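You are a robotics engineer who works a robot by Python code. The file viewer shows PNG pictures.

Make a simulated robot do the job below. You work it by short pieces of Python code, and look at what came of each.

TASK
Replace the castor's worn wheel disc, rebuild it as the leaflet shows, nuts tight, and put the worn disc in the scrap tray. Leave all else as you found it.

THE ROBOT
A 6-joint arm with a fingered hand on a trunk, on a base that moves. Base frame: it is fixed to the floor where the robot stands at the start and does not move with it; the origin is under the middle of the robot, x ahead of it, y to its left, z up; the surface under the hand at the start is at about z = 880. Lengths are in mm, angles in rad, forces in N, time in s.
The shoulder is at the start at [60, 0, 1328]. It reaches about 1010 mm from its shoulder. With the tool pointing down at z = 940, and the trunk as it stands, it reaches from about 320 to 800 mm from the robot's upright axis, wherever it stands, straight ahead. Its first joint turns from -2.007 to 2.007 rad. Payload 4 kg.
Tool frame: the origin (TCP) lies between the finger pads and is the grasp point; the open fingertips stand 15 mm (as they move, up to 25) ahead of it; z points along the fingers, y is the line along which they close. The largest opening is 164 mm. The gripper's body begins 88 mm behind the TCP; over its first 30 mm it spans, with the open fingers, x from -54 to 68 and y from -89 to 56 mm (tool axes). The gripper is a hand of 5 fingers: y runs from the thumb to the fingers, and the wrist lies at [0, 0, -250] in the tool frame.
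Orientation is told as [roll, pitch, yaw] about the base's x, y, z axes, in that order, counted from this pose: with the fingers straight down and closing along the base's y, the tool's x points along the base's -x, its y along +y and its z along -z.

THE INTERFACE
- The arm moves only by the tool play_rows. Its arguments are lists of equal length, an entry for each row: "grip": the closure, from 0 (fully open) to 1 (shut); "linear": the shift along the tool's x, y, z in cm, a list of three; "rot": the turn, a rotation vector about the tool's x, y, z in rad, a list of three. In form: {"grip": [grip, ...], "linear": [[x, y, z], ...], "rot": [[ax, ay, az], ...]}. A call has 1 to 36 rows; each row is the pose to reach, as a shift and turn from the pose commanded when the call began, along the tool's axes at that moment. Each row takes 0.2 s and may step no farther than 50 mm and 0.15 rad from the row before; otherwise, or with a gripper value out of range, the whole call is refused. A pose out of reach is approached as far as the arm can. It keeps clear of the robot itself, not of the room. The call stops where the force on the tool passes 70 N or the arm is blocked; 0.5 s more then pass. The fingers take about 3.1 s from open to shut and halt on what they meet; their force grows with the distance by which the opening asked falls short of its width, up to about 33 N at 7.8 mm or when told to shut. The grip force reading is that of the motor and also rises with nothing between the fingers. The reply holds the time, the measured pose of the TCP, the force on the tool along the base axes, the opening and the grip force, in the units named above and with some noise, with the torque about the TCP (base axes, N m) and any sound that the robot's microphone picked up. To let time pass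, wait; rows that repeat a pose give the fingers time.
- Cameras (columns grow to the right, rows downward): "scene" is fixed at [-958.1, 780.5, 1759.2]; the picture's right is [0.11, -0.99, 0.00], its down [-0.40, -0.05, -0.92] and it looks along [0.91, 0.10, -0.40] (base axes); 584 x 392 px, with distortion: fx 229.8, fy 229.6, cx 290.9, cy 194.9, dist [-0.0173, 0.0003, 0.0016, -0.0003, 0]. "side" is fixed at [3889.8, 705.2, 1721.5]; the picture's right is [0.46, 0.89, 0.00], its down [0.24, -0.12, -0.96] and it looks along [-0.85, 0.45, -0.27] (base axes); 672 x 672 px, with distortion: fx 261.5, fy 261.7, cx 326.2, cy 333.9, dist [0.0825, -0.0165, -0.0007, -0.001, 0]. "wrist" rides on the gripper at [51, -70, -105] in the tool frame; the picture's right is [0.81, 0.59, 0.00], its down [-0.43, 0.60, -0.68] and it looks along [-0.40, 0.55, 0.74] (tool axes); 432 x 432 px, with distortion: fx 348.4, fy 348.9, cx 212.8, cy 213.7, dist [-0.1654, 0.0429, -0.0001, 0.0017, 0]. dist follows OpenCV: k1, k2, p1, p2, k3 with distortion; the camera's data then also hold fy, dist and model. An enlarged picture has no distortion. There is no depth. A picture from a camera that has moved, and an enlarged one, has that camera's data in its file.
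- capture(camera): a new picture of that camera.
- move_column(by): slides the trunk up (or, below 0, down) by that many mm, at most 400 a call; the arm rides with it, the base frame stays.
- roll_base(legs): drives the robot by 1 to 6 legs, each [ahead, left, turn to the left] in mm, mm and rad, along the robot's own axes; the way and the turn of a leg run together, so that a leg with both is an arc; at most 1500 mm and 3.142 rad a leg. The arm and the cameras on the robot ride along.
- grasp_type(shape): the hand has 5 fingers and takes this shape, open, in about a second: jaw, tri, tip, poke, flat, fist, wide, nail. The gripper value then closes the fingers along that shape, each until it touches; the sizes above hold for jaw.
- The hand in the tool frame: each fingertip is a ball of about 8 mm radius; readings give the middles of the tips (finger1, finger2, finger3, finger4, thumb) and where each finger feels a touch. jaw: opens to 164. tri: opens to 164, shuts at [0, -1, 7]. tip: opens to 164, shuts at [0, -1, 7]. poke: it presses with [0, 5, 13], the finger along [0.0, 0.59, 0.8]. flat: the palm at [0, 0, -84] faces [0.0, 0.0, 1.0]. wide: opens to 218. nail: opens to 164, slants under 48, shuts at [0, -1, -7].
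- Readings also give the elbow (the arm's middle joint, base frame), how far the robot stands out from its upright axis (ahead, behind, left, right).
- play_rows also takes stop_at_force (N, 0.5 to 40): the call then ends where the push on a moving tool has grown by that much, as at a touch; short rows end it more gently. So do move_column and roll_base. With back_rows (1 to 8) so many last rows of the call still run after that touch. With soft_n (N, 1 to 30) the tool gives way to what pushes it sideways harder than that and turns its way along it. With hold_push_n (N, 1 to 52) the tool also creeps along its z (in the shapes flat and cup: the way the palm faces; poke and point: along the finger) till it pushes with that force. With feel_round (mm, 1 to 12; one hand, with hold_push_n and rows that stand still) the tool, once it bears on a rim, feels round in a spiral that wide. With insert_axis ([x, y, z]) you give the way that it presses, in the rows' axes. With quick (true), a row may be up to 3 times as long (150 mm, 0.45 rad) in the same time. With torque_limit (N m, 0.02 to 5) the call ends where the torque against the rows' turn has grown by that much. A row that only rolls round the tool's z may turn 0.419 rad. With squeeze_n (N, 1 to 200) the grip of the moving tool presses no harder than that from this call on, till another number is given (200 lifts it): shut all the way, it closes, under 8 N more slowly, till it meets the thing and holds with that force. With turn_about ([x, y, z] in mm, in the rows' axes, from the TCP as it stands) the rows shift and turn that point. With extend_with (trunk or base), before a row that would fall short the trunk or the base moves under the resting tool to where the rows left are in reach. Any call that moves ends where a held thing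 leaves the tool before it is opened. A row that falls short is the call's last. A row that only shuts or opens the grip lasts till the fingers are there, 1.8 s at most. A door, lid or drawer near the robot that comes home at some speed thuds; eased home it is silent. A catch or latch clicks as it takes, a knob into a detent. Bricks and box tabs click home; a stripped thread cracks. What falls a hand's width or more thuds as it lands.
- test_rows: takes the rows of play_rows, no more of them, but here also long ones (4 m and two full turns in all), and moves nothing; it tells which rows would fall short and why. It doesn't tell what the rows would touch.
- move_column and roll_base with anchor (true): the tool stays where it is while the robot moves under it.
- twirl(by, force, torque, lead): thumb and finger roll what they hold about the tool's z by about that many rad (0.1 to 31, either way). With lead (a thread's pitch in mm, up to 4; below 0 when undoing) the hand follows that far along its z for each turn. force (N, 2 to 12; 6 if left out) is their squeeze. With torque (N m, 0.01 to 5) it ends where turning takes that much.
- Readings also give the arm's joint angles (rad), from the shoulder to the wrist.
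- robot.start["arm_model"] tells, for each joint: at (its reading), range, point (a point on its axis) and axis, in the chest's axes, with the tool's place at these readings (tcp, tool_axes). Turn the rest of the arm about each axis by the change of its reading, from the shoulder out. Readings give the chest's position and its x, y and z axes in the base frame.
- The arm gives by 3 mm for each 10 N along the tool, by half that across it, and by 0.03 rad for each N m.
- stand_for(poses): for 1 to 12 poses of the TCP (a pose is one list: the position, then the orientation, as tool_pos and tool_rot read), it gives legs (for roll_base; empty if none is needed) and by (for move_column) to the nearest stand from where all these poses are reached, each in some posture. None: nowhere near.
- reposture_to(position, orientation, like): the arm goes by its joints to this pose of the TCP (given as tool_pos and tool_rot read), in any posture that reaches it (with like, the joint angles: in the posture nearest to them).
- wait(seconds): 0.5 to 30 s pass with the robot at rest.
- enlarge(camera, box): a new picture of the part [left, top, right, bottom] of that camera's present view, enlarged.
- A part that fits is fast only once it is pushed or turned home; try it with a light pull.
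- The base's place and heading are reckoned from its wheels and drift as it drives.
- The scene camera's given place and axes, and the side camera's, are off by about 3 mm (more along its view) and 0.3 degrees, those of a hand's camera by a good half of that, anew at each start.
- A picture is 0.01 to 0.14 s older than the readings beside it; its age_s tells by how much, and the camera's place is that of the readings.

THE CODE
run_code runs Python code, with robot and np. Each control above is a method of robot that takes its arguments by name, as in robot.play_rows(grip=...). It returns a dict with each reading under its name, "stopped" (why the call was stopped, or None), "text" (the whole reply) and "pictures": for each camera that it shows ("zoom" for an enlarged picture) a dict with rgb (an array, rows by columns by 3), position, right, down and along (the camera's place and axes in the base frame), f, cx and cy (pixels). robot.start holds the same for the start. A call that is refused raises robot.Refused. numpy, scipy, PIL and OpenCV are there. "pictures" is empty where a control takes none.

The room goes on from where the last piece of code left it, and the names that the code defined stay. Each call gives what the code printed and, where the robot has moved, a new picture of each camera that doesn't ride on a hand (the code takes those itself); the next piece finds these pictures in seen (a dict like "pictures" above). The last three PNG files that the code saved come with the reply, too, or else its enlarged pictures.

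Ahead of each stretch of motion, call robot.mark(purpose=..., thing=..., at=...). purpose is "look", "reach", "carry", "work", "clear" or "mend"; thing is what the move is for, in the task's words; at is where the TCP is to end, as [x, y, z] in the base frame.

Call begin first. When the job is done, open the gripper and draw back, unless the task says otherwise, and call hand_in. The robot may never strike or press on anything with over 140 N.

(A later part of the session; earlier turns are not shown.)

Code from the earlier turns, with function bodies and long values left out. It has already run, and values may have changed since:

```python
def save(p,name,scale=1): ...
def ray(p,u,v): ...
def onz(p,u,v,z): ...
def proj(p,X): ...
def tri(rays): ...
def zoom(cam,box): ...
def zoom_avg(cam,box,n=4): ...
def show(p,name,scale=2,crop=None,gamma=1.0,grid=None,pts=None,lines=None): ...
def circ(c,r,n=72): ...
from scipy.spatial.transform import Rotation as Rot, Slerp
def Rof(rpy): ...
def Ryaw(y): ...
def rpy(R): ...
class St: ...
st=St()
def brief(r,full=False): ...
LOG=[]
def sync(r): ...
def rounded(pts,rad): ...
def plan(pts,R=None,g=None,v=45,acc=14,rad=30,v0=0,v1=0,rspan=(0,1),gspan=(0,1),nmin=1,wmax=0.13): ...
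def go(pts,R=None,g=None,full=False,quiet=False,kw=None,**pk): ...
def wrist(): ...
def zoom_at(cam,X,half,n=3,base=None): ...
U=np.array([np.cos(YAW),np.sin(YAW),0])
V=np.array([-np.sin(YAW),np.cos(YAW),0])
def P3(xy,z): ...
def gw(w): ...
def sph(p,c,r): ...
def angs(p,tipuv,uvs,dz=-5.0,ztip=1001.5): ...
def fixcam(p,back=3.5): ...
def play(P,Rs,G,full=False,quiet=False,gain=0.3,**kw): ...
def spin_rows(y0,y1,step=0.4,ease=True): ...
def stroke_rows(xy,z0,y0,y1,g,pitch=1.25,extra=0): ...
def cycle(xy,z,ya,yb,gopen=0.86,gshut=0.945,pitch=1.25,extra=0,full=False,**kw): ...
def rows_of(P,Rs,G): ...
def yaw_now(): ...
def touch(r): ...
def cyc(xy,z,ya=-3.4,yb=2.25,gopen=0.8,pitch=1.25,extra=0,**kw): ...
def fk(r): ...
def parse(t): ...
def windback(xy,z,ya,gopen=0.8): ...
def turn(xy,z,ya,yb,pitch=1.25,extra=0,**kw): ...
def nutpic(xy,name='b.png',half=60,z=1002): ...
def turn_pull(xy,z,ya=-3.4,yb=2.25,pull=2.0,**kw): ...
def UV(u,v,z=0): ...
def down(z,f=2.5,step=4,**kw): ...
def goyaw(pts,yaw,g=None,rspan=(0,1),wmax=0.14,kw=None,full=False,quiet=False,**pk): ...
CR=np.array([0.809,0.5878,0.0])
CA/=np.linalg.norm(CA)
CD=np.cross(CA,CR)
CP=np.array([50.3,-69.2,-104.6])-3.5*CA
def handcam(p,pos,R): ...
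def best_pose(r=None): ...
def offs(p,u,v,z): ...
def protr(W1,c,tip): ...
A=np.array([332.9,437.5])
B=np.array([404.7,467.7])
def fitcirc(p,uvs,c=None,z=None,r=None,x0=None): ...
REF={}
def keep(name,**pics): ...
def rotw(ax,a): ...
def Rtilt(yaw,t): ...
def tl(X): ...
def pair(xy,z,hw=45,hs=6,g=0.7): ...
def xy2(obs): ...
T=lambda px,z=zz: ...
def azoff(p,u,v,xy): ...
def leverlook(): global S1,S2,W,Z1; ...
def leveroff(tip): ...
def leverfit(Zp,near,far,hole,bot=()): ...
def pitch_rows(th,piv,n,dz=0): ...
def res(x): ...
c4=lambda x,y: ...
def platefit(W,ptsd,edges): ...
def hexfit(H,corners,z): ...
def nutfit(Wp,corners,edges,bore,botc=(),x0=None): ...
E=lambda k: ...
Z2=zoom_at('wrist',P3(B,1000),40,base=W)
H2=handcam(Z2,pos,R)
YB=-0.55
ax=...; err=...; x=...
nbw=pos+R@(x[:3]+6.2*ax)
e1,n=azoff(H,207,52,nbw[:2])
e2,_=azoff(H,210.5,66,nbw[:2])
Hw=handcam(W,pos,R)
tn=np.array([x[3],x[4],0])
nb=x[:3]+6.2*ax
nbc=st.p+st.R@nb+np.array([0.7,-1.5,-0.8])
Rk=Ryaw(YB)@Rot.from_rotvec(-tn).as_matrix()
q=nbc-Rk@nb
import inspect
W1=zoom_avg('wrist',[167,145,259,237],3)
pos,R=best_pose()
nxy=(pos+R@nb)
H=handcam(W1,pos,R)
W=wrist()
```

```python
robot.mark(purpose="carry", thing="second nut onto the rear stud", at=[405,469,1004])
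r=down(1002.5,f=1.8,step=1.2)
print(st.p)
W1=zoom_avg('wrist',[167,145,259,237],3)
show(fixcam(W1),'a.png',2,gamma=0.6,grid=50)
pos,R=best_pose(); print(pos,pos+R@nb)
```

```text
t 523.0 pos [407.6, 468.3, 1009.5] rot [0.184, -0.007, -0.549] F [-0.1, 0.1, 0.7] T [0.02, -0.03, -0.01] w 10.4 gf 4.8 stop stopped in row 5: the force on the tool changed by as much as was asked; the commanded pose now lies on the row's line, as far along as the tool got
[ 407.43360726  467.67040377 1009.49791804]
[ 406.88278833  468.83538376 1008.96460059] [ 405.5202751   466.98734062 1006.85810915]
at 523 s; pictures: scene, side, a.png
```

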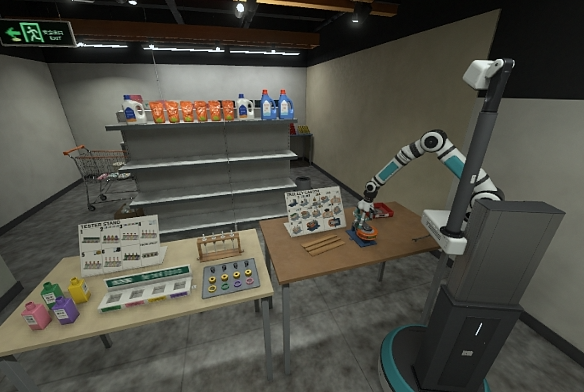

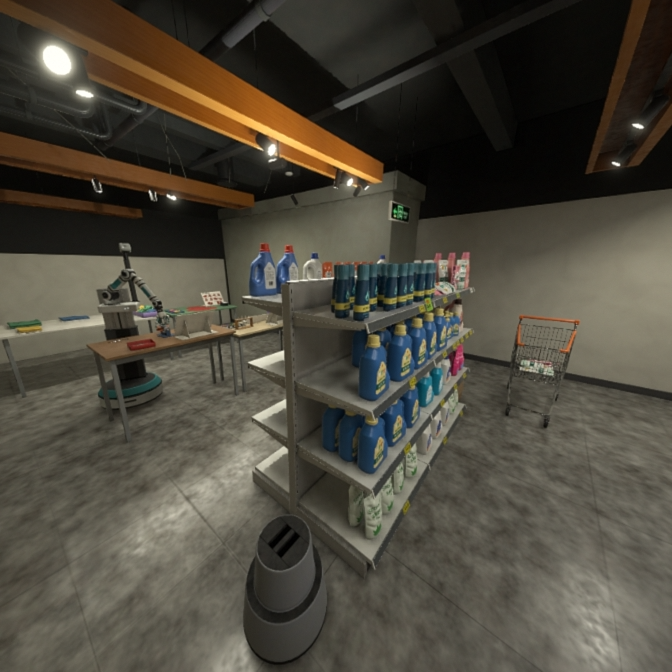

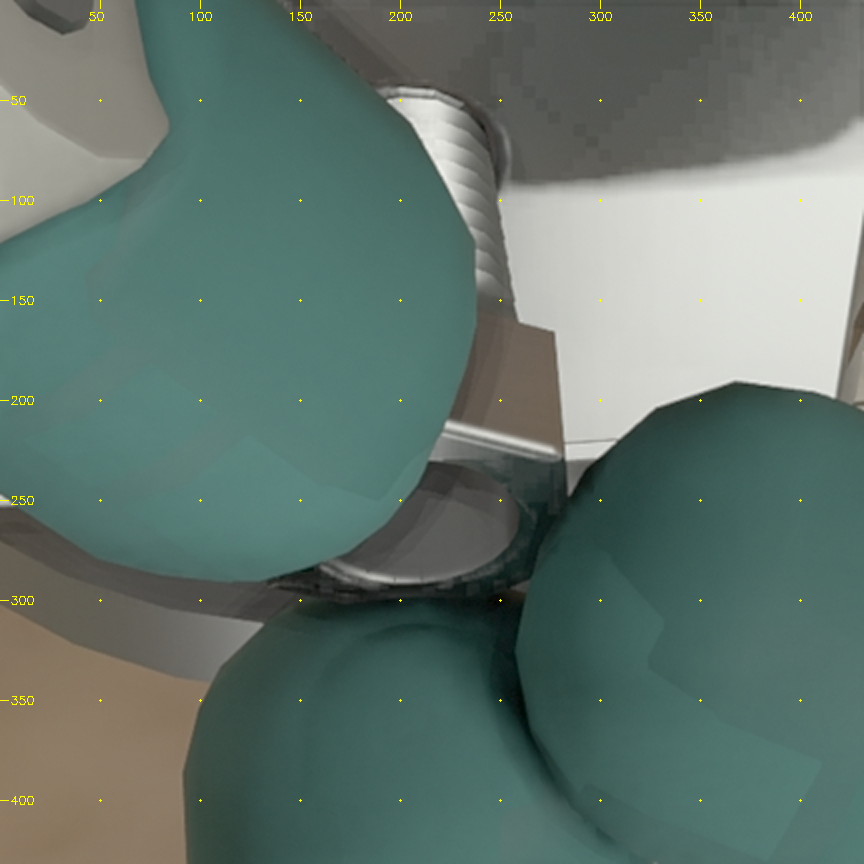

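```python
W2=zoom_avg('wrist',[167,145,259,237],4)
pos,R=best_pose(); nxy=pos+R@nb; print(pos,nxy, fk(st.last))
H=handcam(W2,pos,R)
for uv in [(246,80),(258,160)]:
    print(azoff(H,*uv,nxy[:2]))
# hole arc
arc=[(195,45),(215,44),(235,50),(250,65),(254,85)]
X=np.array([onz(H,*q,992.3) for q in arc]); print(X.round(1))
H0=None
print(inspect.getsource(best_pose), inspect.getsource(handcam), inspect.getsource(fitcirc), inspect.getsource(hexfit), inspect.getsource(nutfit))
show(fixcam(W2),'a.png',4,crop=[120,20,330,320],gamma=0.6,grid=20)
S1=zoom_at('scene',P3(B,1004),6); show(S1,'b.png',2,gamma=0.7,grid=50)
S2=zoom_at('side',P3(B,1004),6); show(S2,'c.png',1,gamma=0.7,grid=50)
```

```text
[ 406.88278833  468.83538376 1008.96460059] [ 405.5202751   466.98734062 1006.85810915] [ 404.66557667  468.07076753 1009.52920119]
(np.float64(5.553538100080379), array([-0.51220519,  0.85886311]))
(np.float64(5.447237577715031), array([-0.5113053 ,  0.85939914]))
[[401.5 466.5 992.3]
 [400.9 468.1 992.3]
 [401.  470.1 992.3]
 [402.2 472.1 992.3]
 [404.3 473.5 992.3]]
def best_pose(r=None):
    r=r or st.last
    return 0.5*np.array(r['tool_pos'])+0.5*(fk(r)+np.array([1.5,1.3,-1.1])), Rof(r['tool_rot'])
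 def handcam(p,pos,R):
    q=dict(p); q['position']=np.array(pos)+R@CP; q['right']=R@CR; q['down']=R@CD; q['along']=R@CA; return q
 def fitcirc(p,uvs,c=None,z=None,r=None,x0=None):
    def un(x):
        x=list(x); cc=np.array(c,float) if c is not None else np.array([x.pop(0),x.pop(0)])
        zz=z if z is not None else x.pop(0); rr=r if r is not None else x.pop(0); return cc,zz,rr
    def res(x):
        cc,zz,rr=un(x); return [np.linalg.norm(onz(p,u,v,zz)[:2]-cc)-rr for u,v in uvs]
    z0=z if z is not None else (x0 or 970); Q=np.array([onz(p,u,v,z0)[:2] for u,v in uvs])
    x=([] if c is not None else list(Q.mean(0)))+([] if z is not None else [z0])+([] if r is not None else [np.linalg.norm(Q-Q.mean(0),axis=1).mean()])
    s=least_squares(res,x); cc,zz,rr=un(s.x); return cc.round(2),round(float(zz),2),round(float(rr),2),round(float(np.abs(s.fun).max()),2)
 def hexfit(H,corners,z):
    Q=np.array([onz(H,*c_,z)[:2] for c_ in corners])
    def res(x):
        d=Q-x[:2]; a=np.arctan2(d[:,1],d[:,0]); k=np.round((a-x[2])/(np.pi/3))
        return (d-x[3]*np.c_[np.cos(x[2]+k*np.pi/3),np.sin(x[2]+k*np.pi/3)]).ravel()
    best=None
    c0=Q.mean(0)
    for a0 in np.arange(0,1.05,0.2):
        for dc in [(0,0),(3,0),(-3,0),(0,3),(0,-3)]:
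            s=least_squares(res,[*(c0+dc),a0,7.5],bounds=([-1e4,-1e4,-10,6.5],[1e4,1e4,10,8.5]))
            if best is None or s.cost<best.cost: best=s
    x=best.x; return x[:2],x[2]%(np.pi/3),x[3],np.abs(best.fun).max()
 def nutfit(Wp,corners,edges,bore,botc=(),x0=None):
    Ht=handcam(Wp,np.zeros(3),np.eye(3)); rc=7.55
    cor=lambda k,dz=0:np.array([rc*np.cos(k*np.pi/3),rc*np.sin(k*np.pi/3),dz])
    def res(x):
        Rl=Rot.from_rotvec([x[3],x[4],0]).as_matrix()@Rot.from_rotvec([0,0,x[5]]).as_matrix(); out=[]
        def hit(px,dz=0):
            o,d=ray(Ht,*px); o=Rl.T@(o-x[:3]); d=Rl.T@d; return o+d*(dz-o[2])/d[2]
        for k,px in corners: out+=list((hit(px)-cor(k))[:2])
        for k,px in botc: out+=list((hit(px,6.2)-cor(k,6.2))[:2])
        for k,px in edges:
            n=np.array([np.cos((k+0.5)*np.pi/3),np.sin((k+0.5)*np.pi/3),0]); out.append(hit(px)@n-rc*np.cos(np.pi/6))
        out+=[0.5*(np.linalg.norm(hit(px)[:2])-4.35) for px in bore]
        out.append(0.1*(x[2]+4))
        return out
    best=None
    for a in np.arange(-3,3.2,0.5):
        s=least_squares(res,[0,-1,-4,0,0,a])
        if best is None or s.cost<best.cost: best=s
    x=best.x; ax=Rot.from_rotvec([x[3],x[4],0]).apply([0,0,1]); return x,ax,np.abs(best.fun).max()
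at 523 s; pictures: a.png, b.png, c.png
```

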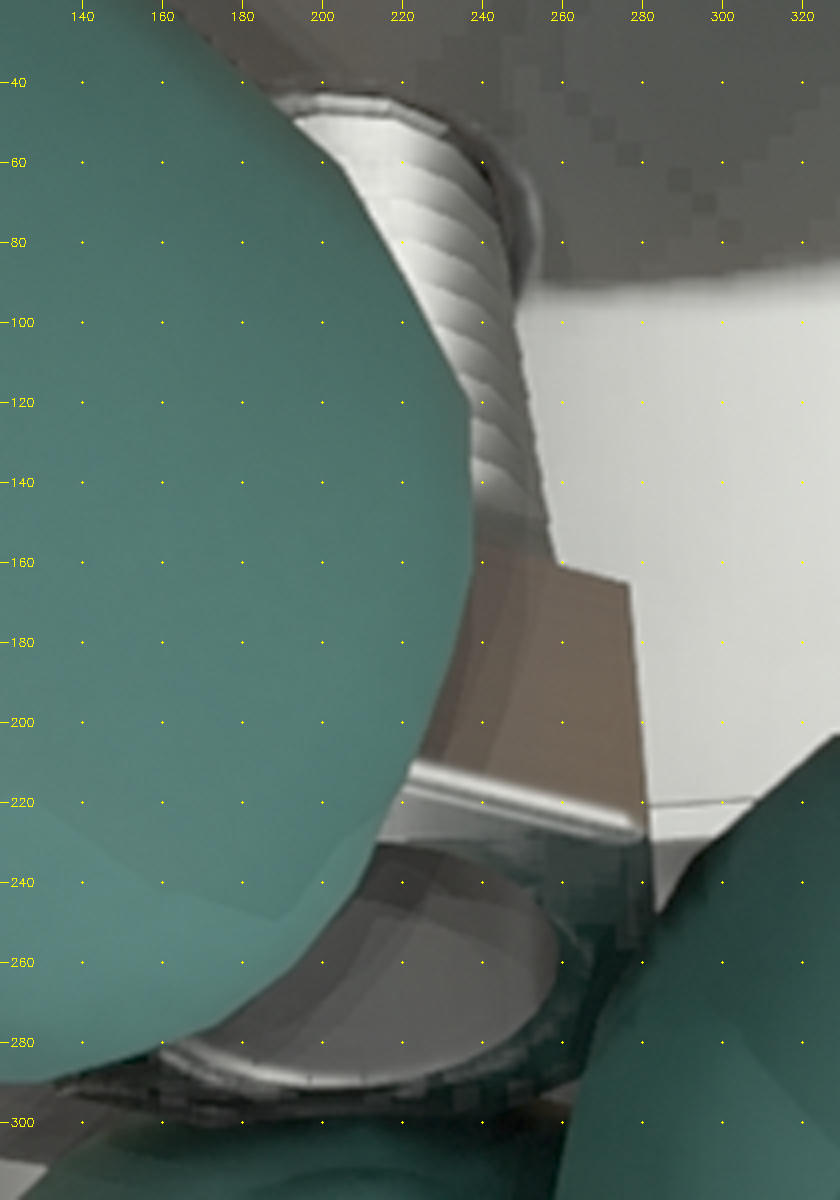

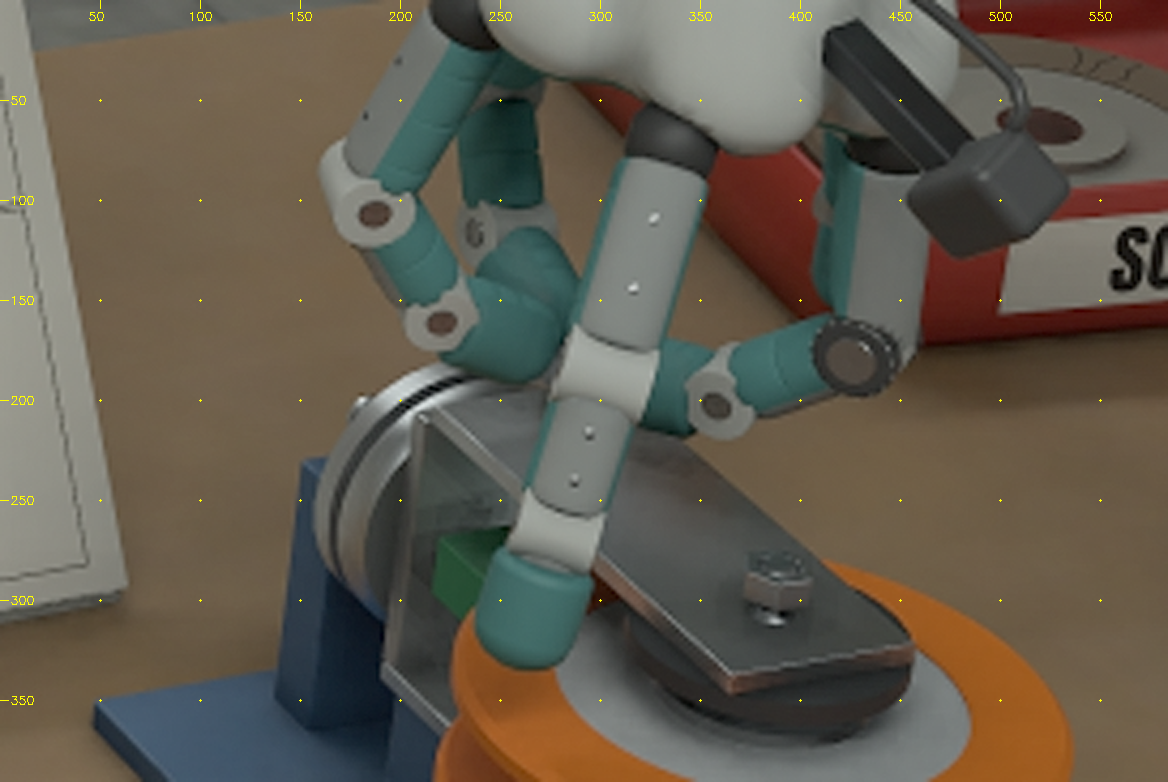

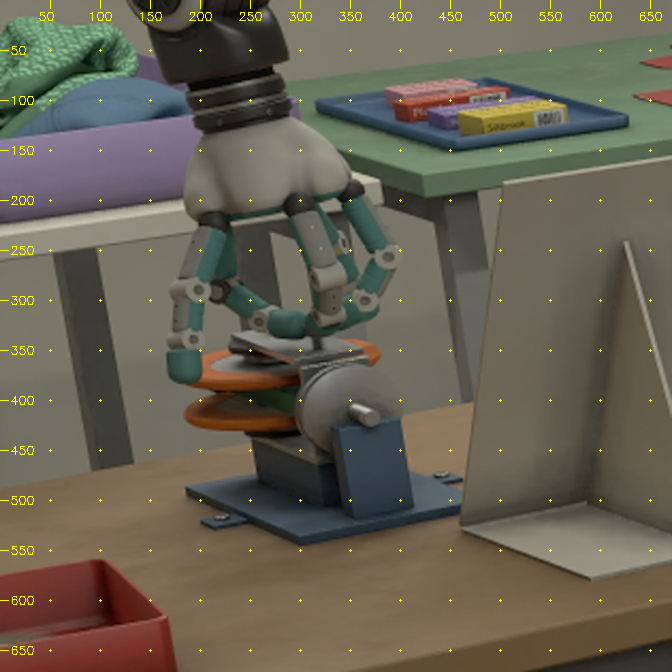

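```python
print(fitcirc(H,arc,z=992.3,r=4.6))
H1=handcam(W1,pos,R)
p0=st.p.copy()
d=np.array([-0.3,1.7,0])
r=play([p0+d*0.5+[0,0,0.3],p0+d+[0,0,0.3]],[st.R]*2,[1.0]*2,gain=0)
W2=zoom_avg('wrist',[167,145,259,237],3)
pos,R=best_pose(); nxy=pos+R@nb; print(pos,nxy, fk(st.last))
show(fixcam(W2),'a.png',4,crop=[120,20,330,320],gamma=0.6,grid=20)
```

```text
(array([405.41, 468.95]), 992.3, 4.6, 0.07)
t 523.9 pos [405.5, 470.1, 1009.4] rot [0.184, -0.007, -0.549] F [-0.8, -0.5, 0.8] T [-0.01, -0.01, 0.01] w 10.4 gf 4.8 stop None
[ 405.38465207  470.3184083  1008.79902894] [ 404.02213884  468.47036516 1006.69253749] [ 403.76930415  469.23681659 1009.29805787]
at 524 s; pictures: scene, side, a.png
```

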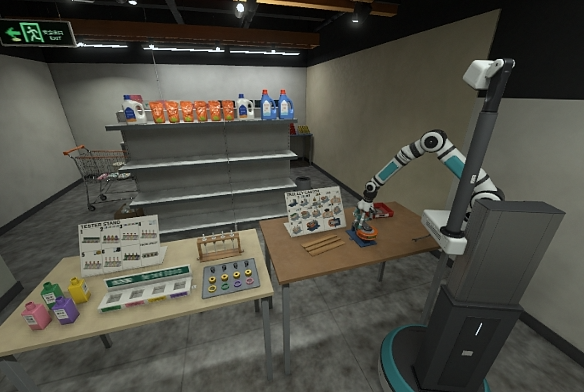

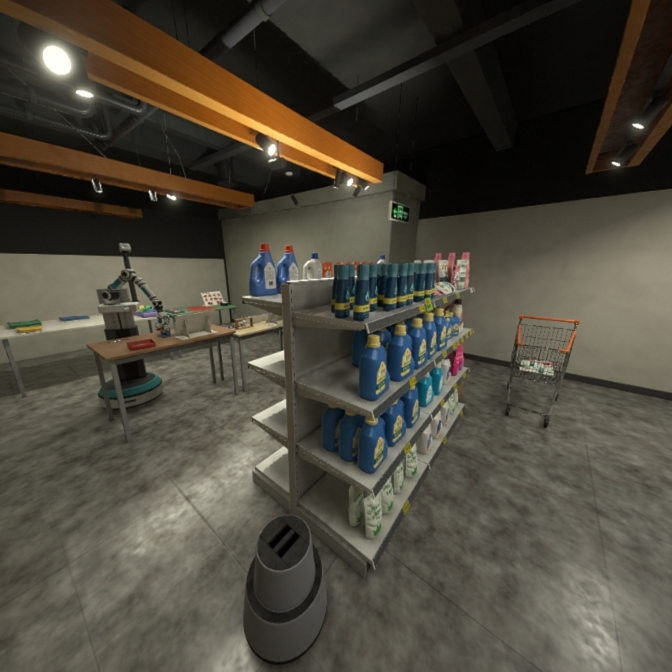

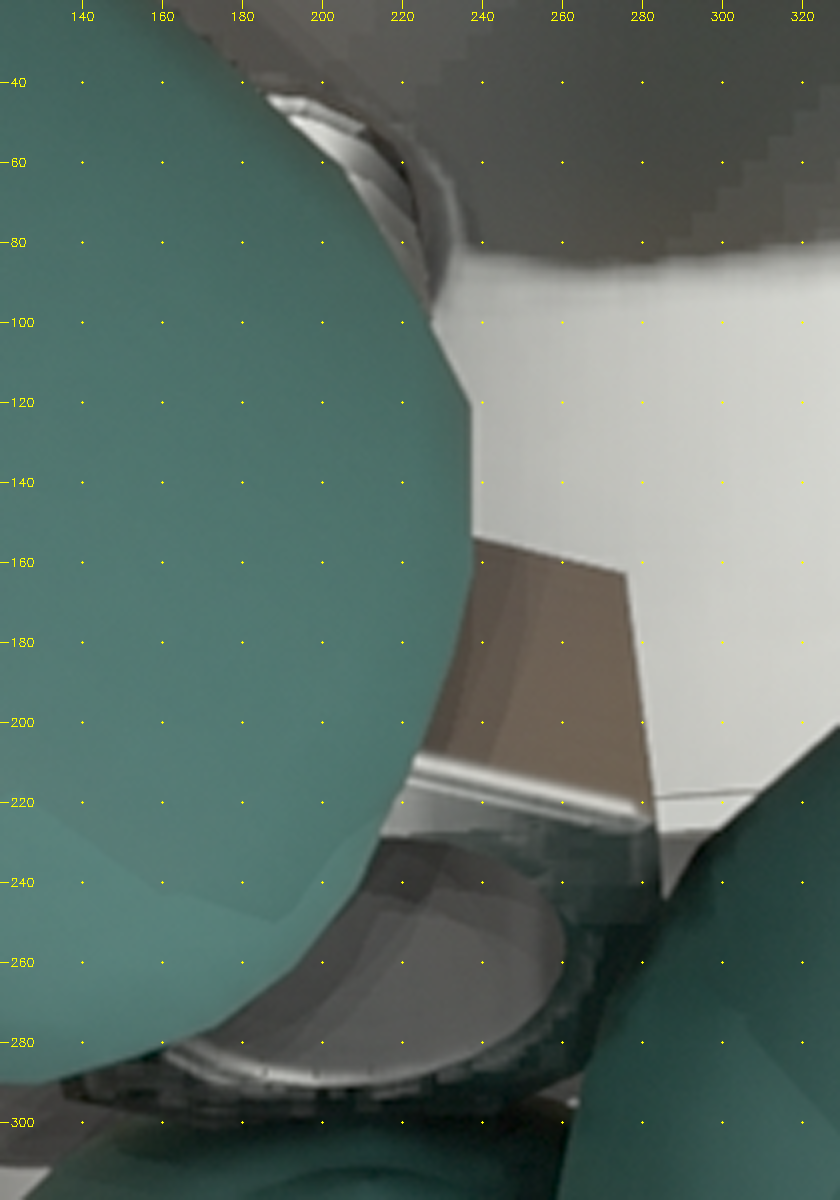

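```python
H=handcam(W2,pos,R)
for uv in [(223,70),(227,98)]:
    print(azoff(H,*uv,nxy[:2]))
arc=[(190,43),(205,45),(220,52),(231,65),(235,82)]
print(fitcirc(H,arc,z=992.3,r=4.6))
x,ax,e=nutfit(W2,[(0,(283,225)),(3,(133,292))],[(0,(245,298))][:0]+[(-1,(240,213)),(-1,(260,219))],[(163,282),(200,290),(240,282),(260,256),(247,236),(215,229)],botc=[(0,(276,163))])
print(x.round(2),ax.round(3),e)
x2,ax2,e2=nutfit(W2,[(0,(283,225)),(3,(133,292))],[(0,(240,213)),(0,(260,219))],[(163,282),(200,290),(240,282),(260,256),(247,236),(215,229)],botc=[(0,(276,163))])
print(x2.round(2),ax2.round(3),e2)
for xx,aa in [(x,ax),(x2,ax2)]:
    print('bottom',pos+R@(xx[:3]+6.2*aa),'axis',R@aa)
print(nb)
show(fixcam(W2),'a.png',2,gamma=0.5,grid=50)
```

```text
(np.float64(3.645378804114923), array([-0.49597416,  0.86833728]))
(np.float64(3.6185761064884203), array([-0.495745  ,  0.86846813]))
(array([404.24, 468.63]), 992.3, 4.6, 0.06)
[ 0.08 -1.37 -5.43  0.24  0.09  0.02] [ 0.089 -0.238  0.967] 0.16512426335184838
[ 1.59 -4.4  -9.51  0.17  0.24 -0.17] [ 0.24  -0.164  0.957] 1.4906375804012981
bottom [ 403.44921544  468.34652874 1007.71453304] axis [-0.09922224 -0.00593123 -0.99504762]
bottom [ 399.62048913  466.83166028 1011.30669234] axis [-0.19152066  0.13343055 -0.97237654]
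[ 0.21265544 -2.6340085   1.65099632]
at 524 s; pictures: a.png
```

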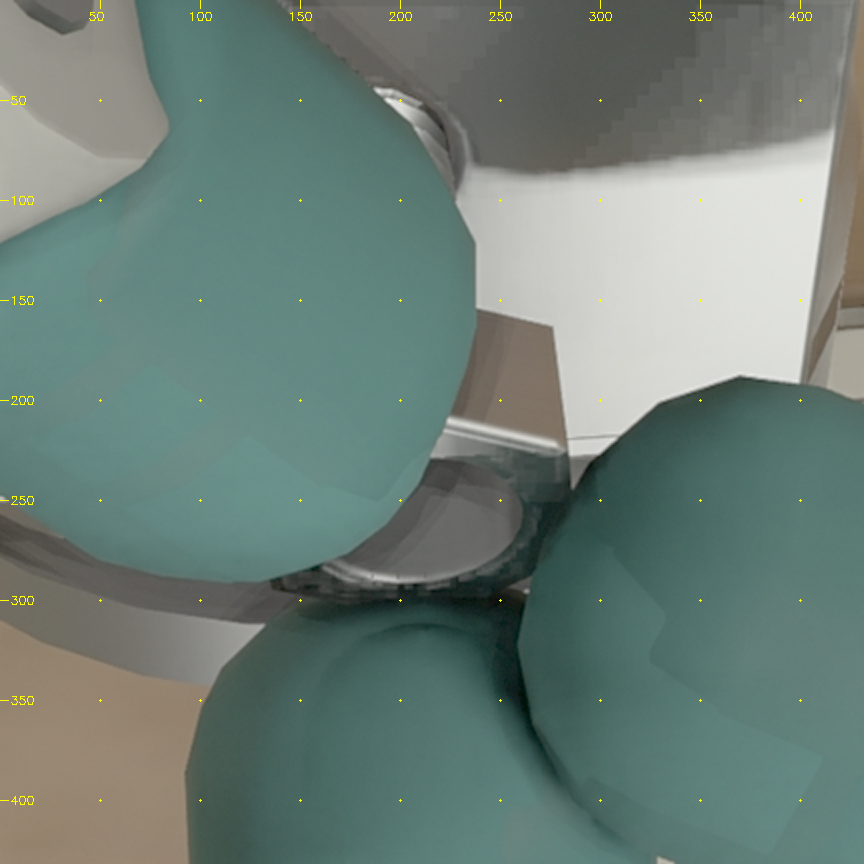

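```python
print(REF.keys() if isinstance(REF,dict) else type(REF))
pics=[k for k,v in globals().items() if isinstance(v,dict) and 'rgb' in v]
print(pics)
for t in LOG[-32:]:
    d={l.split(':')[0]:l.split(':',1)[1].strip() for l in t.split('\n') if ':' in l}
    print(d.get('t'),d.get('tool_pos'),d.get('tool_rot'),d.get('ft_force'),d.get('width'),d.get('shape'))
print(st.last['text'])
print(CP,CR,CD,CA)
```

```text
dict_keys(['plate_seated', 'plate_up', 'plate_rest', 'plate_rest_open', 'washer_seated', 'washer_up', 'washer_rest', 'washer_rest_open', 'sleeve_seated', 'sleeve_up', 'sleeve_rest', 'sleeve_rest_open', 'udisc_seated', 'udisc_up', 'udisc_rest', 'udisc_rest_open', 'lever_seated', 'lever_mid', 'lever_up', 'lever_rest', 'lever_rest_open', 'spacer_seated', 'spacer_up', 'spacer_rest', 'spacer_rest_open', 'ldisc_seated', 'ldisc_mid', 'ndisc_grip', 'ndisc_mid', 'ndisc_seated', 'lever_grip'])
['S1', 'S2', 'S3', 'W0', 'S4', 'S5', 'Wz', 'W1', 'Wa', 'Wb', 'Wc', 'WA', 'WA1', 'WA2', 'WA3', 'WL', 'WB', 'WB1', 'SB', 'w', 'WC', 'WC1', 'WC2', 'SD', 'WD', 'WD1', 'WD2', 'WD3', 'WE', 'WE1', 'WF1', 'W', 'WN1', 'WG', 'WG2', 'WG3', 'WN2', 'Wf', 'WAf', 'WH', 'WH1', 'WH2', 'WH3', 'W3', 'WI', 'WJ', 'WK', 'WK1', 'WK2', 'F1', 'F2', 'WL_', 'WL1', 'WL2', 'WM', 'WM1', 'FW', 'SC', 'WN', 'WN_1', 'WO', 'WO1', 'ST', 'W1f', 'WP_', 'WP1', 'p2', 's0', 'W2', 'H', 'Z1', 'Z2', 'H1', 'H2', 'Z3', 'H3', 'Hw']
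452.9 [406.2, 468.2, 993.9] [-0.002, -0.002, -3.056] [-0.4, 0.8, 1.2] 10.6 tri
454.6 [404.6, 466.9, 991.4] [-0.001, -0.002, -3.054] [0.1, -1.1, 1.3] 27.9 tri
458.1 [296.7, 678.9, 925.4] [0.004, -0.002, -2.825] [-0.3, 0.3, -0.2] 70.8 tri
459.8 [297.2, 679.9, 903.9] [0.004, -0.002, -2.825] [-0.5, 0.1, -0.6] 66.5 tri
461.1 [297.3, 679.9, 903.8] [0.004, -0.002, -2.825] [-1.0, -0.5, -0.6] 52.5 tri
464.4 [332.8, 435.0, 1019.3] [0.003, 0.0, -2.299] [0.1, -0.4, -0.9] 52.2 tri
467.1 [334.3, 437.6, 991.5] [0.003, 0.0, -2.3] [-0.7, 0.6, 1.2] 53.3 tri
469.0 [334.0, 436.2, 991.1] [0.004, 0.001, -2.297] [-0.7, -0.1, 0.2] 64.1 tri
472.0 [353.9, 621.2, 927.2] [0.0, -0.002, -2.504] [-1.1, 0.2, 0.1] 61.0 tri
473.4 [353.6, 618.9, 904.1] [0.0, -0.002, -2.504] [-0.1, 0.4, -1.6] 60.4 tri
475.1 [353.8, 620.5, 903.8] [0.0, -0.002, -2.504] [-0.4, 0.7, -0.1] 45.5 tri
481.7 [372.9, 457.3, 1018.8] [0.001, -0.001, 0.397] [-0.1, 0.0, -2.3] 45.4 tri
482.5 [373.3, 462.9, 1016.3] [-0.002, 0.0, 0.382] [-0.1, 0.3, -2.8] 45.4 tri
485.3 [372.5, 460.8, 997.6] [-0.003, 0.0, 0.382] [0.4, -0.3, -1.2] 45.4 tri
487.0 [370.9, 461.2, 997.8] [-0.002, 0.0, 0.382] [1.1, 0.2, 0.5] 61.8 tri
488.5 [373.3, 460.2, 1040.0] [-0.002, 0.0, 0.382] [0.2, 0.3, 0.1] 61.8 tri
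492.6 [370.9, 272.7, 904.1] [0.005, -0.003, 0.281] [-0.4, -0.8, -0.2] 26.0 nail
494.7 [368.0, 272.6, 880.4] [0.001, 0.004, 0.121] [0.1, -0.1, 0.9] 24.8 nail
495.8 [368.0, 272.5, 879.9] [-0.001, 0.004, 0.121] [-0.4, 0.1, 1.3] 12.2 nail
497.1 [369.5, 272.2, 907.0] [-0.001, 0.004, 0.121] [-0.6, 0.6, -1.4] 10.7 nail
500.6 [333.0, 439.7, 1009.9] [0.218, 0.015, 0.12] [-0.9, -0.2, 0.3] 10.7 nail
502.4 [332.3, 440.7, 1004.5] [0.218, 0.015, 0.12] [-0.6, 0.3, -0.2] 10.3 nail
505.1 [332.4, 437.5, 1002.4] [0.002, -0.001, -2.606] [0.3, 0.0, 2.7] 11.1 nail
506.8 [332.2, 437.4, 1001.9] [0.003, 0.0, -2.599] [-0.1, 0.4, 1.2] 24.8 nail
512.3 [310.1, 262.0, 903.5] [-0.004, 0.001, -0.389] [0.3, -0.4, -0.3] 24.8 nail
514.5 [307.6, 261.3, 880.6] [0.002, -0.001, -0.382] [-0.1, 0.7, -0.4] 24.9 nail
515.6 [309.1, 261.6, 880.2] [0.002, -0.001, -0.382] [-0.5, 1.0, 1.5] 11.1 nail
516.9 [309.8, 261.6, 908.6] [0.002, -0.001, -0.382] [-0.6, 0.4, -0.6] 10.0 nail
520.7 [405.2, 470.8, 1011.2] [0.227, -0.045, -0.548] [0.3, -0.3, 0.0] 9.6 nail
521.5 [405.5, 469.3, 1010.9] [0.184, -0.007, -0.549] [-0.4, -1.0, -0.6] 9.6 nail
523.0 [407.6, 468.3, 1009.5] [0.184, -0.007, -0.549] [-0.1, 0.1, 0.7] 10.4 nail
523.9 [405.5, 470.1, 1009.4] [0.184, -0.007, -0.549] [-0.8, -0.5, 0.8] 10.4 nail
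t: 523.9
tool_pos: [405.5, 470.1, 1009.4]
tool_rot: [0.184, -0.007, -0.549]
ft_force: [-0.8, -0.5, 0.8]
ft_torque: [-0.01, -0.01, 0.01]
width: 10.4
grasp_force: 4.8
shape: nail
fingertips: [[94.9, -31.5, 2.6], [6.8, 10.2, -7.4], [-7.1, 10.5, -7.8], [-93.5, -29.5, 3.4], [-0.1, -11.3, -8.0]]
touch: [-, [3.0, 6.6, -3.5], [-3.3, 7.1, -2.0], -, [0.3, -6.9, -1.5]]
joint angles: [-0.93, 0.742, 0.0, 1.775, 0.028, 0.44, -0.113]
elbow: [219.6, 215.2, 1561.3]
joints allow a turn about the tool's z of: [3.142, -2.793]
trunk travel left (down, up): [-856.0, 134.0]
robot x, y, heading: [2.8, -1.3, 0.004]
stands out: [482.0, 308.0, 533.0, 308.0]
chest position: [0.4, 3.4, 1326.9]
chest axes: [[1.0, 0.0, -0.0009], [0.0, 1.0, -0.0025], [0.0009, 0.0025, 1.0]]
[  51.69515446  -71.12017496 -107.17225041] [0.809  0.5878 0.    ] [-0.43199108  0.59455731 -0.67814095] [-0.39861556  0.54862142  0.73492869]
at 524 s; pictures: none, as the robot has not moved
```

```python
for k in pics:
    v=globals()[k]
    print(k,np.round(v['position'],1),np.round(v['along'],2),round(float(v['f'])),np.asarray(v['rgb']).shape)
```

```text
S1 [-958.1  780.5 1759.2] [ 0.91  0.1  -0.4 ] 3459 (391, 584, 3)
S2 [3889.8  705.2 1721.5] [-0.86  0.45 -0.27] 4390 (672, 672, 3)
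S3 [-958.1  780.5 1759.2] [ 0.91  0.1  -0.4 ] 719 (391, 584, 3)
W0 [ 326.8  521.6 1087.1] [ 0.06 -0.68 -0.74] 348 (432, 432, 3)
S4 [-958.1  780.5 1759.2] [ 0.91  0.1  -0.4 ] 2232 (391, 584, 3)
S5 [-958.1  780.5 1759.2] [ 0.91  0.1  -0.4 ] 1983 (391, 584, 3)
Wz [ 458.7  -89.1 1221.3] [ 0.4   0.55 -0.74] 831 (432, 432, 3)
W1 [ 318.2  421.3 1098.6] [ 0.69  0.36 -0.62] 1622 (432, 432, 3)
Wa [235.3 215.5 984.3] [ 0.58  0.36 -0.73] 348 (432, 432, 3)
Wb [ 459.1  -89.2 1221.6] [ 0.4   0.55 -0.74] 1976 (432, 432, 3)
Wc [ 459.1  -89.2 1221.6] [ 0.4   0.55 -0.74] 1241 (432, 432, 3)
WA [ 340.3  524.1 1106.7] [-0.06 -0.67 -0.74] 1660 (432, 432, 3)
WA1 [ 337.9  248.4 1201.5] [ 0.22  0.64 -0.73] 2020 (432, 432, 3)
WA2 [ 337.9  248.4 1201.5] [ 0.22  0.64 -0.73] 2074 (432, 432, 3)
WA3 [ 337.9  248.4 1201.5] [ 0.22  0.64 -0.73] 685 (432, 432, 3)
WL [ 337.9  248.4 1201.5] [ 0.22  0.64 -0.73] 597 (432, 432, 3)
WB [ 314.6  357.1 1131.3] [ 0.15  0.66 -0.74] 348 (432, 432, 3)
WB1 [ 314.6  357.1 1131.3] [ 0.15  0.66 -0.74] 1640 (432, 432, 3)
SB [-958.1  780.5 1759.2] [ 0.91  0.1  -0.4 ] 2775 (391, 584, 3)
w [ 325.9  523.3 1052.4] [ 0.06 -0.67 -0.74] 348 (432, 432, 3)
WC [ 248.7  460.7 1108.8] [ 0.66 -0.18 -0.73] 348 (432, 432, 3)
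WC1 [ 313.7  356.9 1098.6] [ 0.16  0.66 -0.74] 1058 (432, 432, 3)
WC2 [ 248.7  460.7 1108.8] [ 0.66 -0.18 -0.73] 1054 (432, 432, 3)
SD [3889.8  705.2 1721.5] [-0.86  0.45 -0.27] 4390 (672, 672, 3)
WD [ 248.7  462.6 1111.1] [ 0.66 -0.17 -0.73] 348 (432, 432, 3)
WD1 [ 248.7  462.6 1111.1] [ 0.66 -0.17 -0.73] 1486 (432, 432, 3)
WD2 [ 248.7  462.6 1111.1] [ 0.66 -0.17 -0.73] 2074 (432, 432, 3)
WD3 [ 248.7  462.6 1111.1] [ 0.66 -0.17 -0.73] 1976 (432, 432, 3)
WE [ 419.6  442.7 1119.9] [-0.68 -0.04 -0.74] 348 (432, 432, 3)
WE1 [ 419.6  442.7 1119.9] [-0.68 -0.04 -0.74] 1231 (432, 432, 3)
WF1 [ 401.2  492.1 1133.5] [-0.53 -0.43 -0.73] 2058 (432, 432, 3)
W [ 316.7  422.4 1101.5] [ 0.69  0.36 -0.62] 348 (432, 432, 3)
WN1 [289.7 176.2 999.9] [ 0.15  0.66 -0.73] 1483 (432, 432, 3)
WG [ 473.8  517.2 1115.9] [-0.54 -0.4  -0.74] 1233 (432, 432, 3)
WG2 [ 491.7  464.9 1120.1] [-0.67  0.03 -0.74] 1233 (432, 432, 3)
WG3 [ 476.5  515.4 1115. ] [-0.54 -0.41 -0.73] 1232 (432, 432, 3)
WN2 [ 350.4  188.3 1001.7] [ 0.15  0.66 -0.73] 1483 (432, 432, 3)
Wf [ 324.4  525.3 1135.5] [ 0.06 -0.68 -0.73] 1339 (432, 432, 3)
WAf [ 337.1  246.1 1204.1] [ 0.22  0.64 -0.73] 348 (432, 432, 3)
WH [ 354.9  375.1 1134.9] [ 0.16  0.66 -0.73] 348 (432, 432, 3)
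WH1 [ 354.9  375.1 1134.9] [ 0.16  0.66 -0.73] 1880 (432, 432, 3)
WH2 [ 354.9  375.1 1134.9] [ 0.16  0.66 -0.73] 2037 (432, 432, 3)
WH3 [ 354.9  375.1 1134.9] [ 0.16  0.66 -0.73] 1224 (432, 432, 3)
W3 [ 324.9  524.6 1076. ] [ 0.06 -0.68 -0.73] 2481 (432, 432, 3)
WI [ 352.7  375.2 1102.7] [ 0.16  0.66 -0.73] 348 (432, 432, 3)
WJ [ 322.9  764.3 1028. ] [-0.21 -0.65 -0.74] 348 (432, 432, 3)
WK [ 316.8  521.7 1132.8] [ 0.14 -0.66 -0.74] 348 (432, 432, 3)
WK1 [ 316.8  521.7 1132.8] [ 0.14 -0.66 -0.74] 1032 (432, 432, 3)
WK2 [ 316.8  521.7 1132.8] [ 0.14 -0.66 -0.74] 986 (432, 432, 3)
F1 [ 326.6  526.6 1144.3] [ 0.06 -0.67 -0.74] 1185 (432, 432, 3)
F2 [ 316.3  524.  1135.4] [ 0.14 -0.66 -0.74] 986 (432, 432, 3)
WL_ [ 448.5  541.8 1133.9] [-0.35 -0.58 -0.74] 348 (432, 432, 3)
WL1 [ 448.5  541.8 1133.9] [-0.35 -0.58 -0.74] 1622 (432, 432, 3)
WL2 [ 448.5  541.8 1133.9] [-0.35 -0.58 -0.74] 1825 (432, 432, 3)
WM [ 326.2  523.5 1122.2] [ 0.06 -0.68 -0.73] 348 (432, 432, 3)
WM1 [ 326.2  523.4 1122.2] [ 0.06 -0.68 -0.73] 1218 (432, 432, 3)
FW [ 326.   525.9 1124.8] [ 0.06 -0.68 -0.73] 348 (432, 432, 3)
SC [-958.1  780.5 1759.2] [ 0.91  0.1  -0.4 ] 3173 (391, 584, 3)
WN [ 345.2  518.8 1125.2] [-0.11 -0.67 -0.74] 348 (432, 432, 3)
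WN_1 [ 345.2  518.8 1125.2] [-0.11 -0.67 -0.74] 1021 (432, 432, 3)
WO [ 324.3  521.6 1129.5] [ 0.06 -0.67 -0.74] 348 (432, 432, 3)
WO1 [ 324.3  521.6 1129.5] [ 0.06 -0.67 -0.74] 1196 (432, 432, 3)
ST [-958.1  780.5 1759.2] [ 0.91  0.1  -0.4 ] 2958 (391, 584, 3)
W1f [ 457.7  -91.1 1224.2] [ 0.4   0.55 -0.74] 348 (432, 432, 3)
WP_ [ 326.8  524.2 1141.7] [ 0.06 -0.67 -0.74] 348 (432, 432, 3)
WP1 [ 326.8  524.2 1141.7] [ 0.06 -0.67 -0.74] 1185 (432, 432, 3)
p2 [3889.8  705.2 1721.5] [-0.86  0.45 -0.27] 3618 (672, 672, 3)
s0 [-958.1  780.5 1759.2] [ 0.91  0.1  -0.4 ] 230 (392, 584, 3)
W2 [ 317.6  422.  1098.4] [ 0.69  0.36 -0.62] 1622 (432, 432, 3)
H [ 314.   421.3 1100.8] [ 0.7   0.36 -0.62] 1622 (432, 432, 3)
Z1 [ 352.7  379.3 1120.5] [ 0.17  0.66 -0.74] 1382 (432, 432, 3)
Z2 [ 295.2  344.2 1098.4] [ 0.3   0.73 -0.61] 1770 (432, 432, 3)
H1 [ 315.5  419.8 1101. ] [ 0.7   0.36 -0.62] 1622 (432, 432, 3)
H2 [ 293.9  341.6 1099.9] [ 0.3   0.74 -0.6 ] 1770 (432, 432, 3)
Z3 [ 347.5  515.9 1133.1] [-0.16 -0.66 -0.74] 1539 (432, 432, 3)
H3 [ 348.4  517.5 1135.3] [-0.16 -0.66 -0.74] 1539 (432, 432, 3)
Hw [ 308.3  420.2 1096.1] [ 0.73  0.38 -0.57] 348 (432, 432, 3)
at 524 s; pictures: none, as the robot has not moved
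```

```python
print(Z2['cx'],Z2['cy'],Z2['f'],W2['cx'],W2['cy'],W2['f'])
def circ(c,z,r,n=40): return [np.array([c[0]+r*np.cos(a),c[1]+r*np.sin(a),z]) for a in np.linspace(0,2*np.pi,n)]
show(H2,'a.png',2,gamma=0.55,grid=50,lines=[circ(A,992.3,4.6),circ(A,1004.3,4)])
c=(404.24,468.63)
show(H,'b.png',2,gamma=0.55,grid=50,lines=[circ(c,992.3,4.6),circ(c,1004.3,4),circ(c,1010.5,4.35)])
```

```text
706.3 -32.5 1769.6 215.3 322.7 1621.7
at 524 s; pictures: a.png, b.png
```

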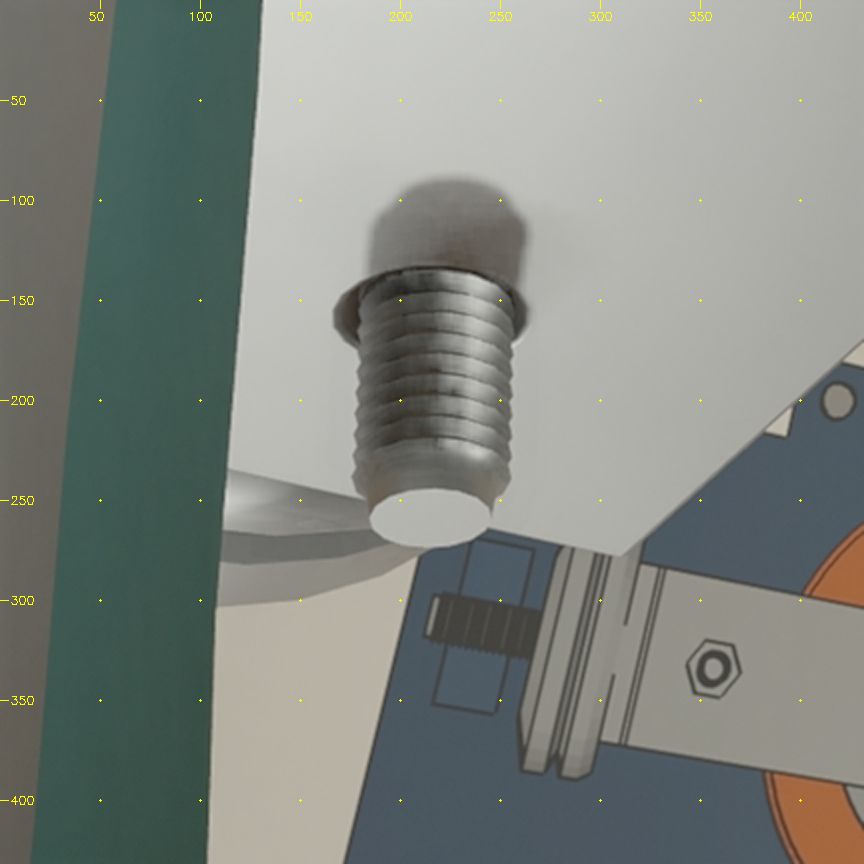

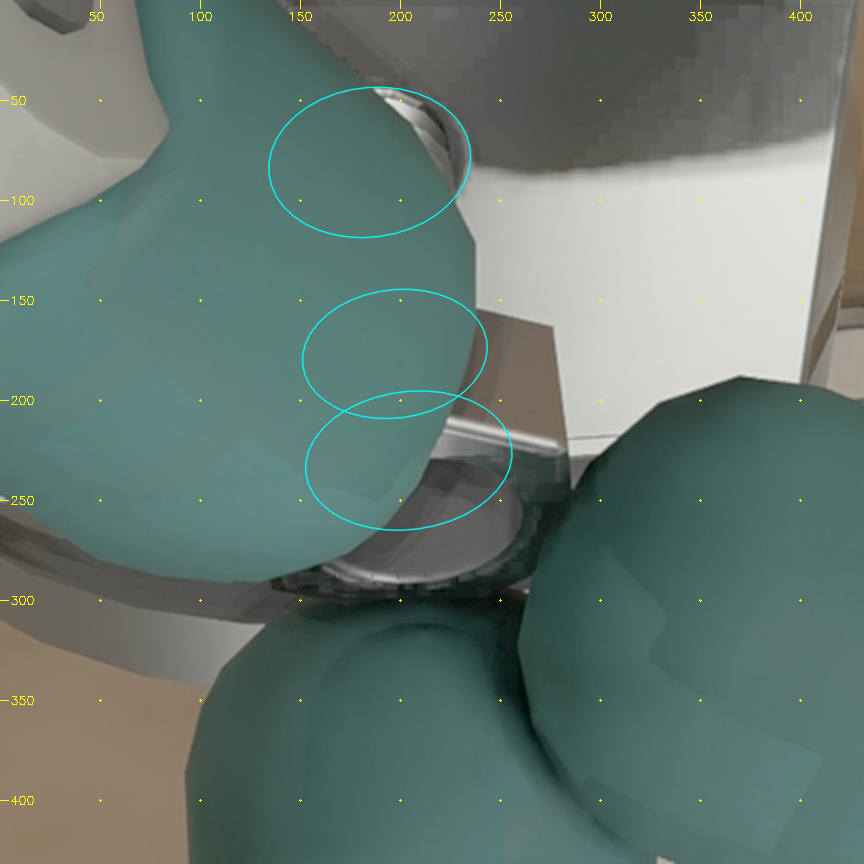

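```python
robot.mark(purpose="mend", thing="second nut onto the rear stud", at=[404,468.5,1004])
vd=np.array([0.87,0.5,0]); nn=np.array([-0.5,0.87,0])
p0=st.p.copy(); d=-2.4*vd-0.45*nn
r=play([p0+d*0.5+[0,0,0.2],p0+d+[0,0,0.2]],[st.R]*2,[1.0]*2,gain=0)
W2=zoom_avg('wrist',[167,145,259,237],3)
pos,R=best_pose(); print(pos, fk(st.last),st.p)
H=handcam(W2,pos,R)
show(fixcam(W2),'a.png',4,crop=[120,20,330,320],gamma=0.6,grid=20)
```

```text
t 524.5 pos [403.4, 469.2, 1008.9] rot [0.184, -0.007, -0.549] F [-0.4, -0.9, -0.4] T [0.0, -0.03, 0.01] w 10.3 gf 4.8 stop None
[ 403.17145057  469.36165171 1009.06001277] [ 401.44290114  468.22330341 1010.32002553] [ 405.27060726  467.77890377 1009.99791804]
at 525 s; pictures: scene, side, a.png
```

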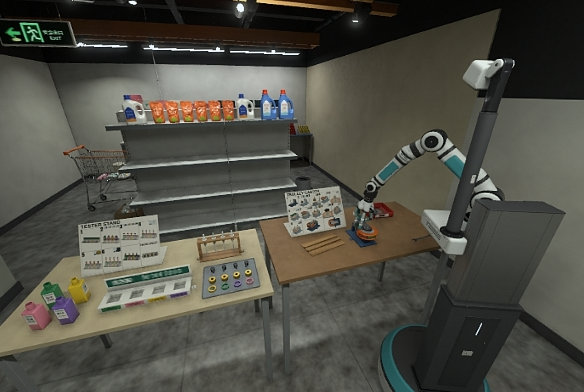

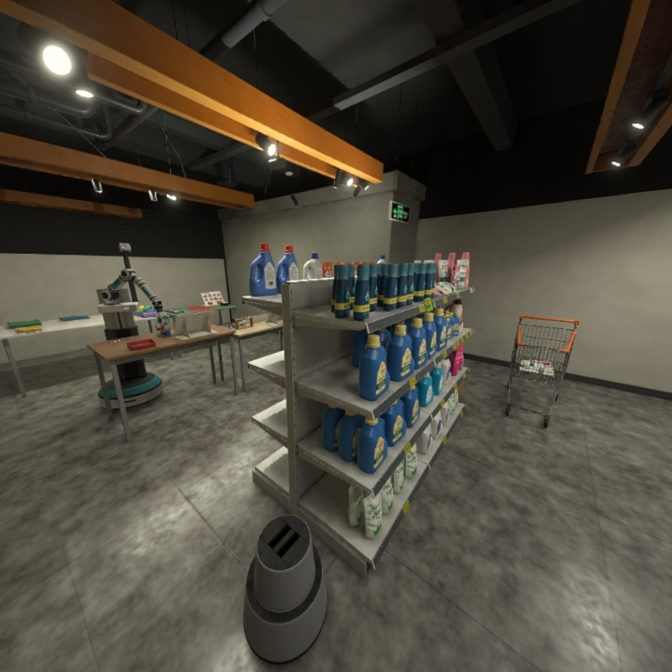

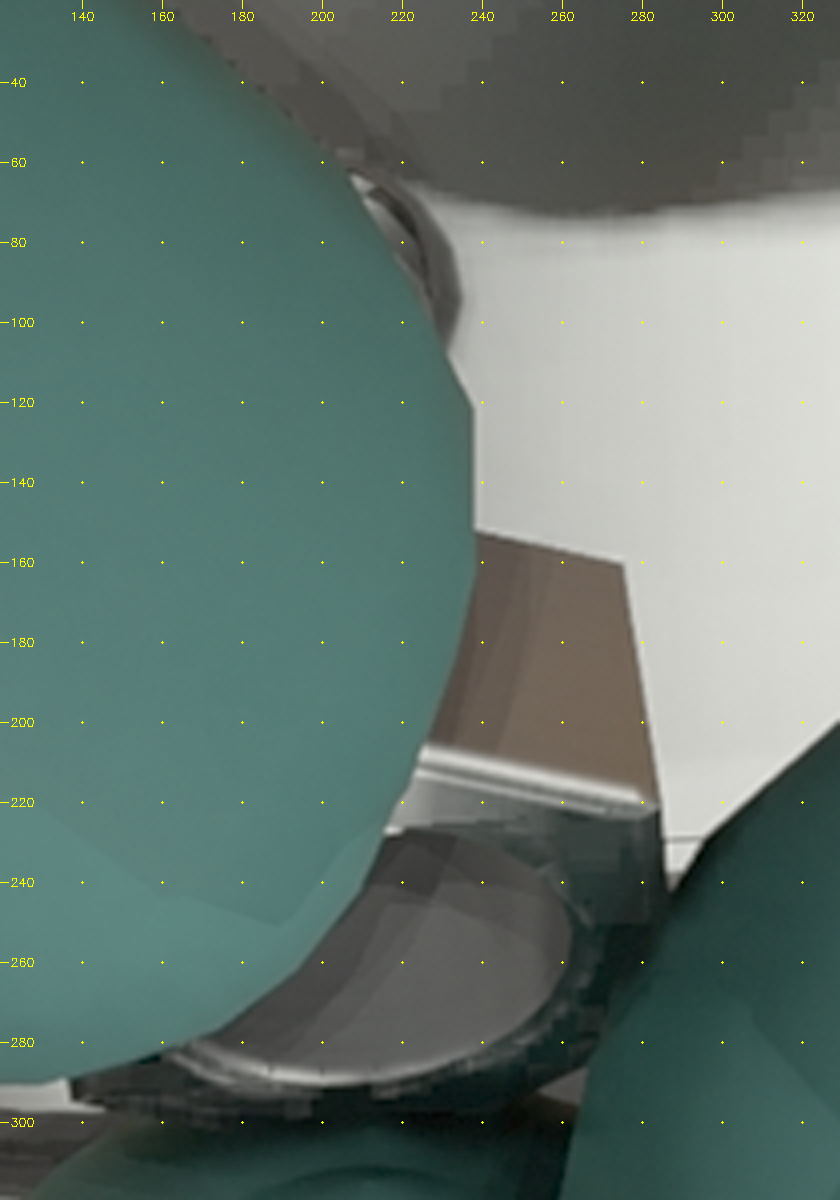

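```python
arc=[(207,61),(222,67),(231,77),(235,94),(232,106)]
c,_,_,e=fitcirc(H,arc,z=992.3,r=4.6); print(c,e,c-pos[:2])
from scipy.optimize import least_squares
Q=np.array([onz(H,*q,992.3)[:2] for q in arc]); s=least_squares(lambda x:np.linalg.norm(Q-x,axis=1)-4.6,[404.2,468.6]); c=s.x; print(c,c-pos[:2])
show(H,'b.png',2,gamma=0.55,grid=50,lines=[circ(c,992.3,4.6),circ(c,1004.3,4),circ(c,1010.5,4.35),circ(c,1012.5,4.35)])
```

```text
[403.86 468.57] 0.06 [ 0.68854943 -0.79165171]
[403.85736695 468.56780566] [ 0.68591638 -0.79384604]
at 525 s; pictures: b.png
```

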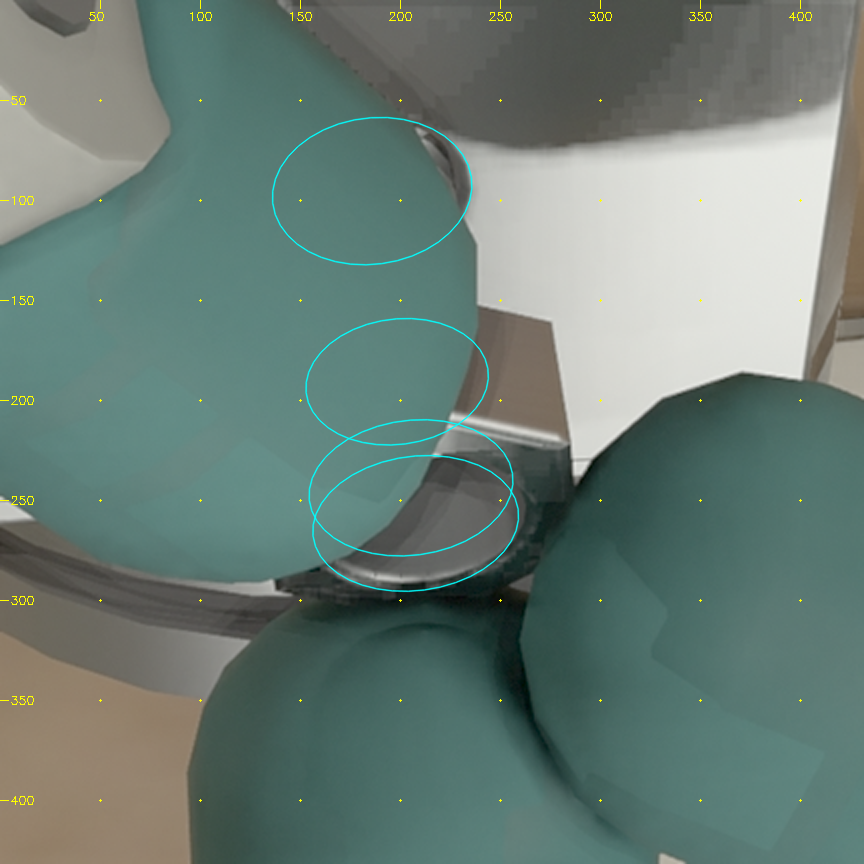

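```python
robot.mark(purpose="carry", thing="second nut onto the rear stud", at=[403.5,469,1004])
r=down(1003.0,f=1.6,step=0.7)
print(st.p)
W2=zoom_avg('wrist',[167,145,259,237],3)
pos,R=best_pose(); print(pos, fk(st.last))
H=handcam(W2,pos,R)
show(fixcam(W2),'a.png',2,gamma=0.55,grid=50)
```

```text
t 527.1 pos [404.7, 468.8, 1002.5] rot [0.184, -0.007, -0.549] F [-0.6, -0.5, 0.2] T [0.01, -0.01, 0.0] w 10.4 gf 5.3 stop stopped in row 10: the force on the tool changed by as much as was asked; the commanded pose now lies on the row's line, as far along as the tool got
[ 405.27060726  467.77890377 1003.        ]
[ 403.99606753  468.58422865 1002.24100312] [ 401.79213506  467.06845729 1003.08200624]
at 527 s; pictures: scene, side, a.png
```

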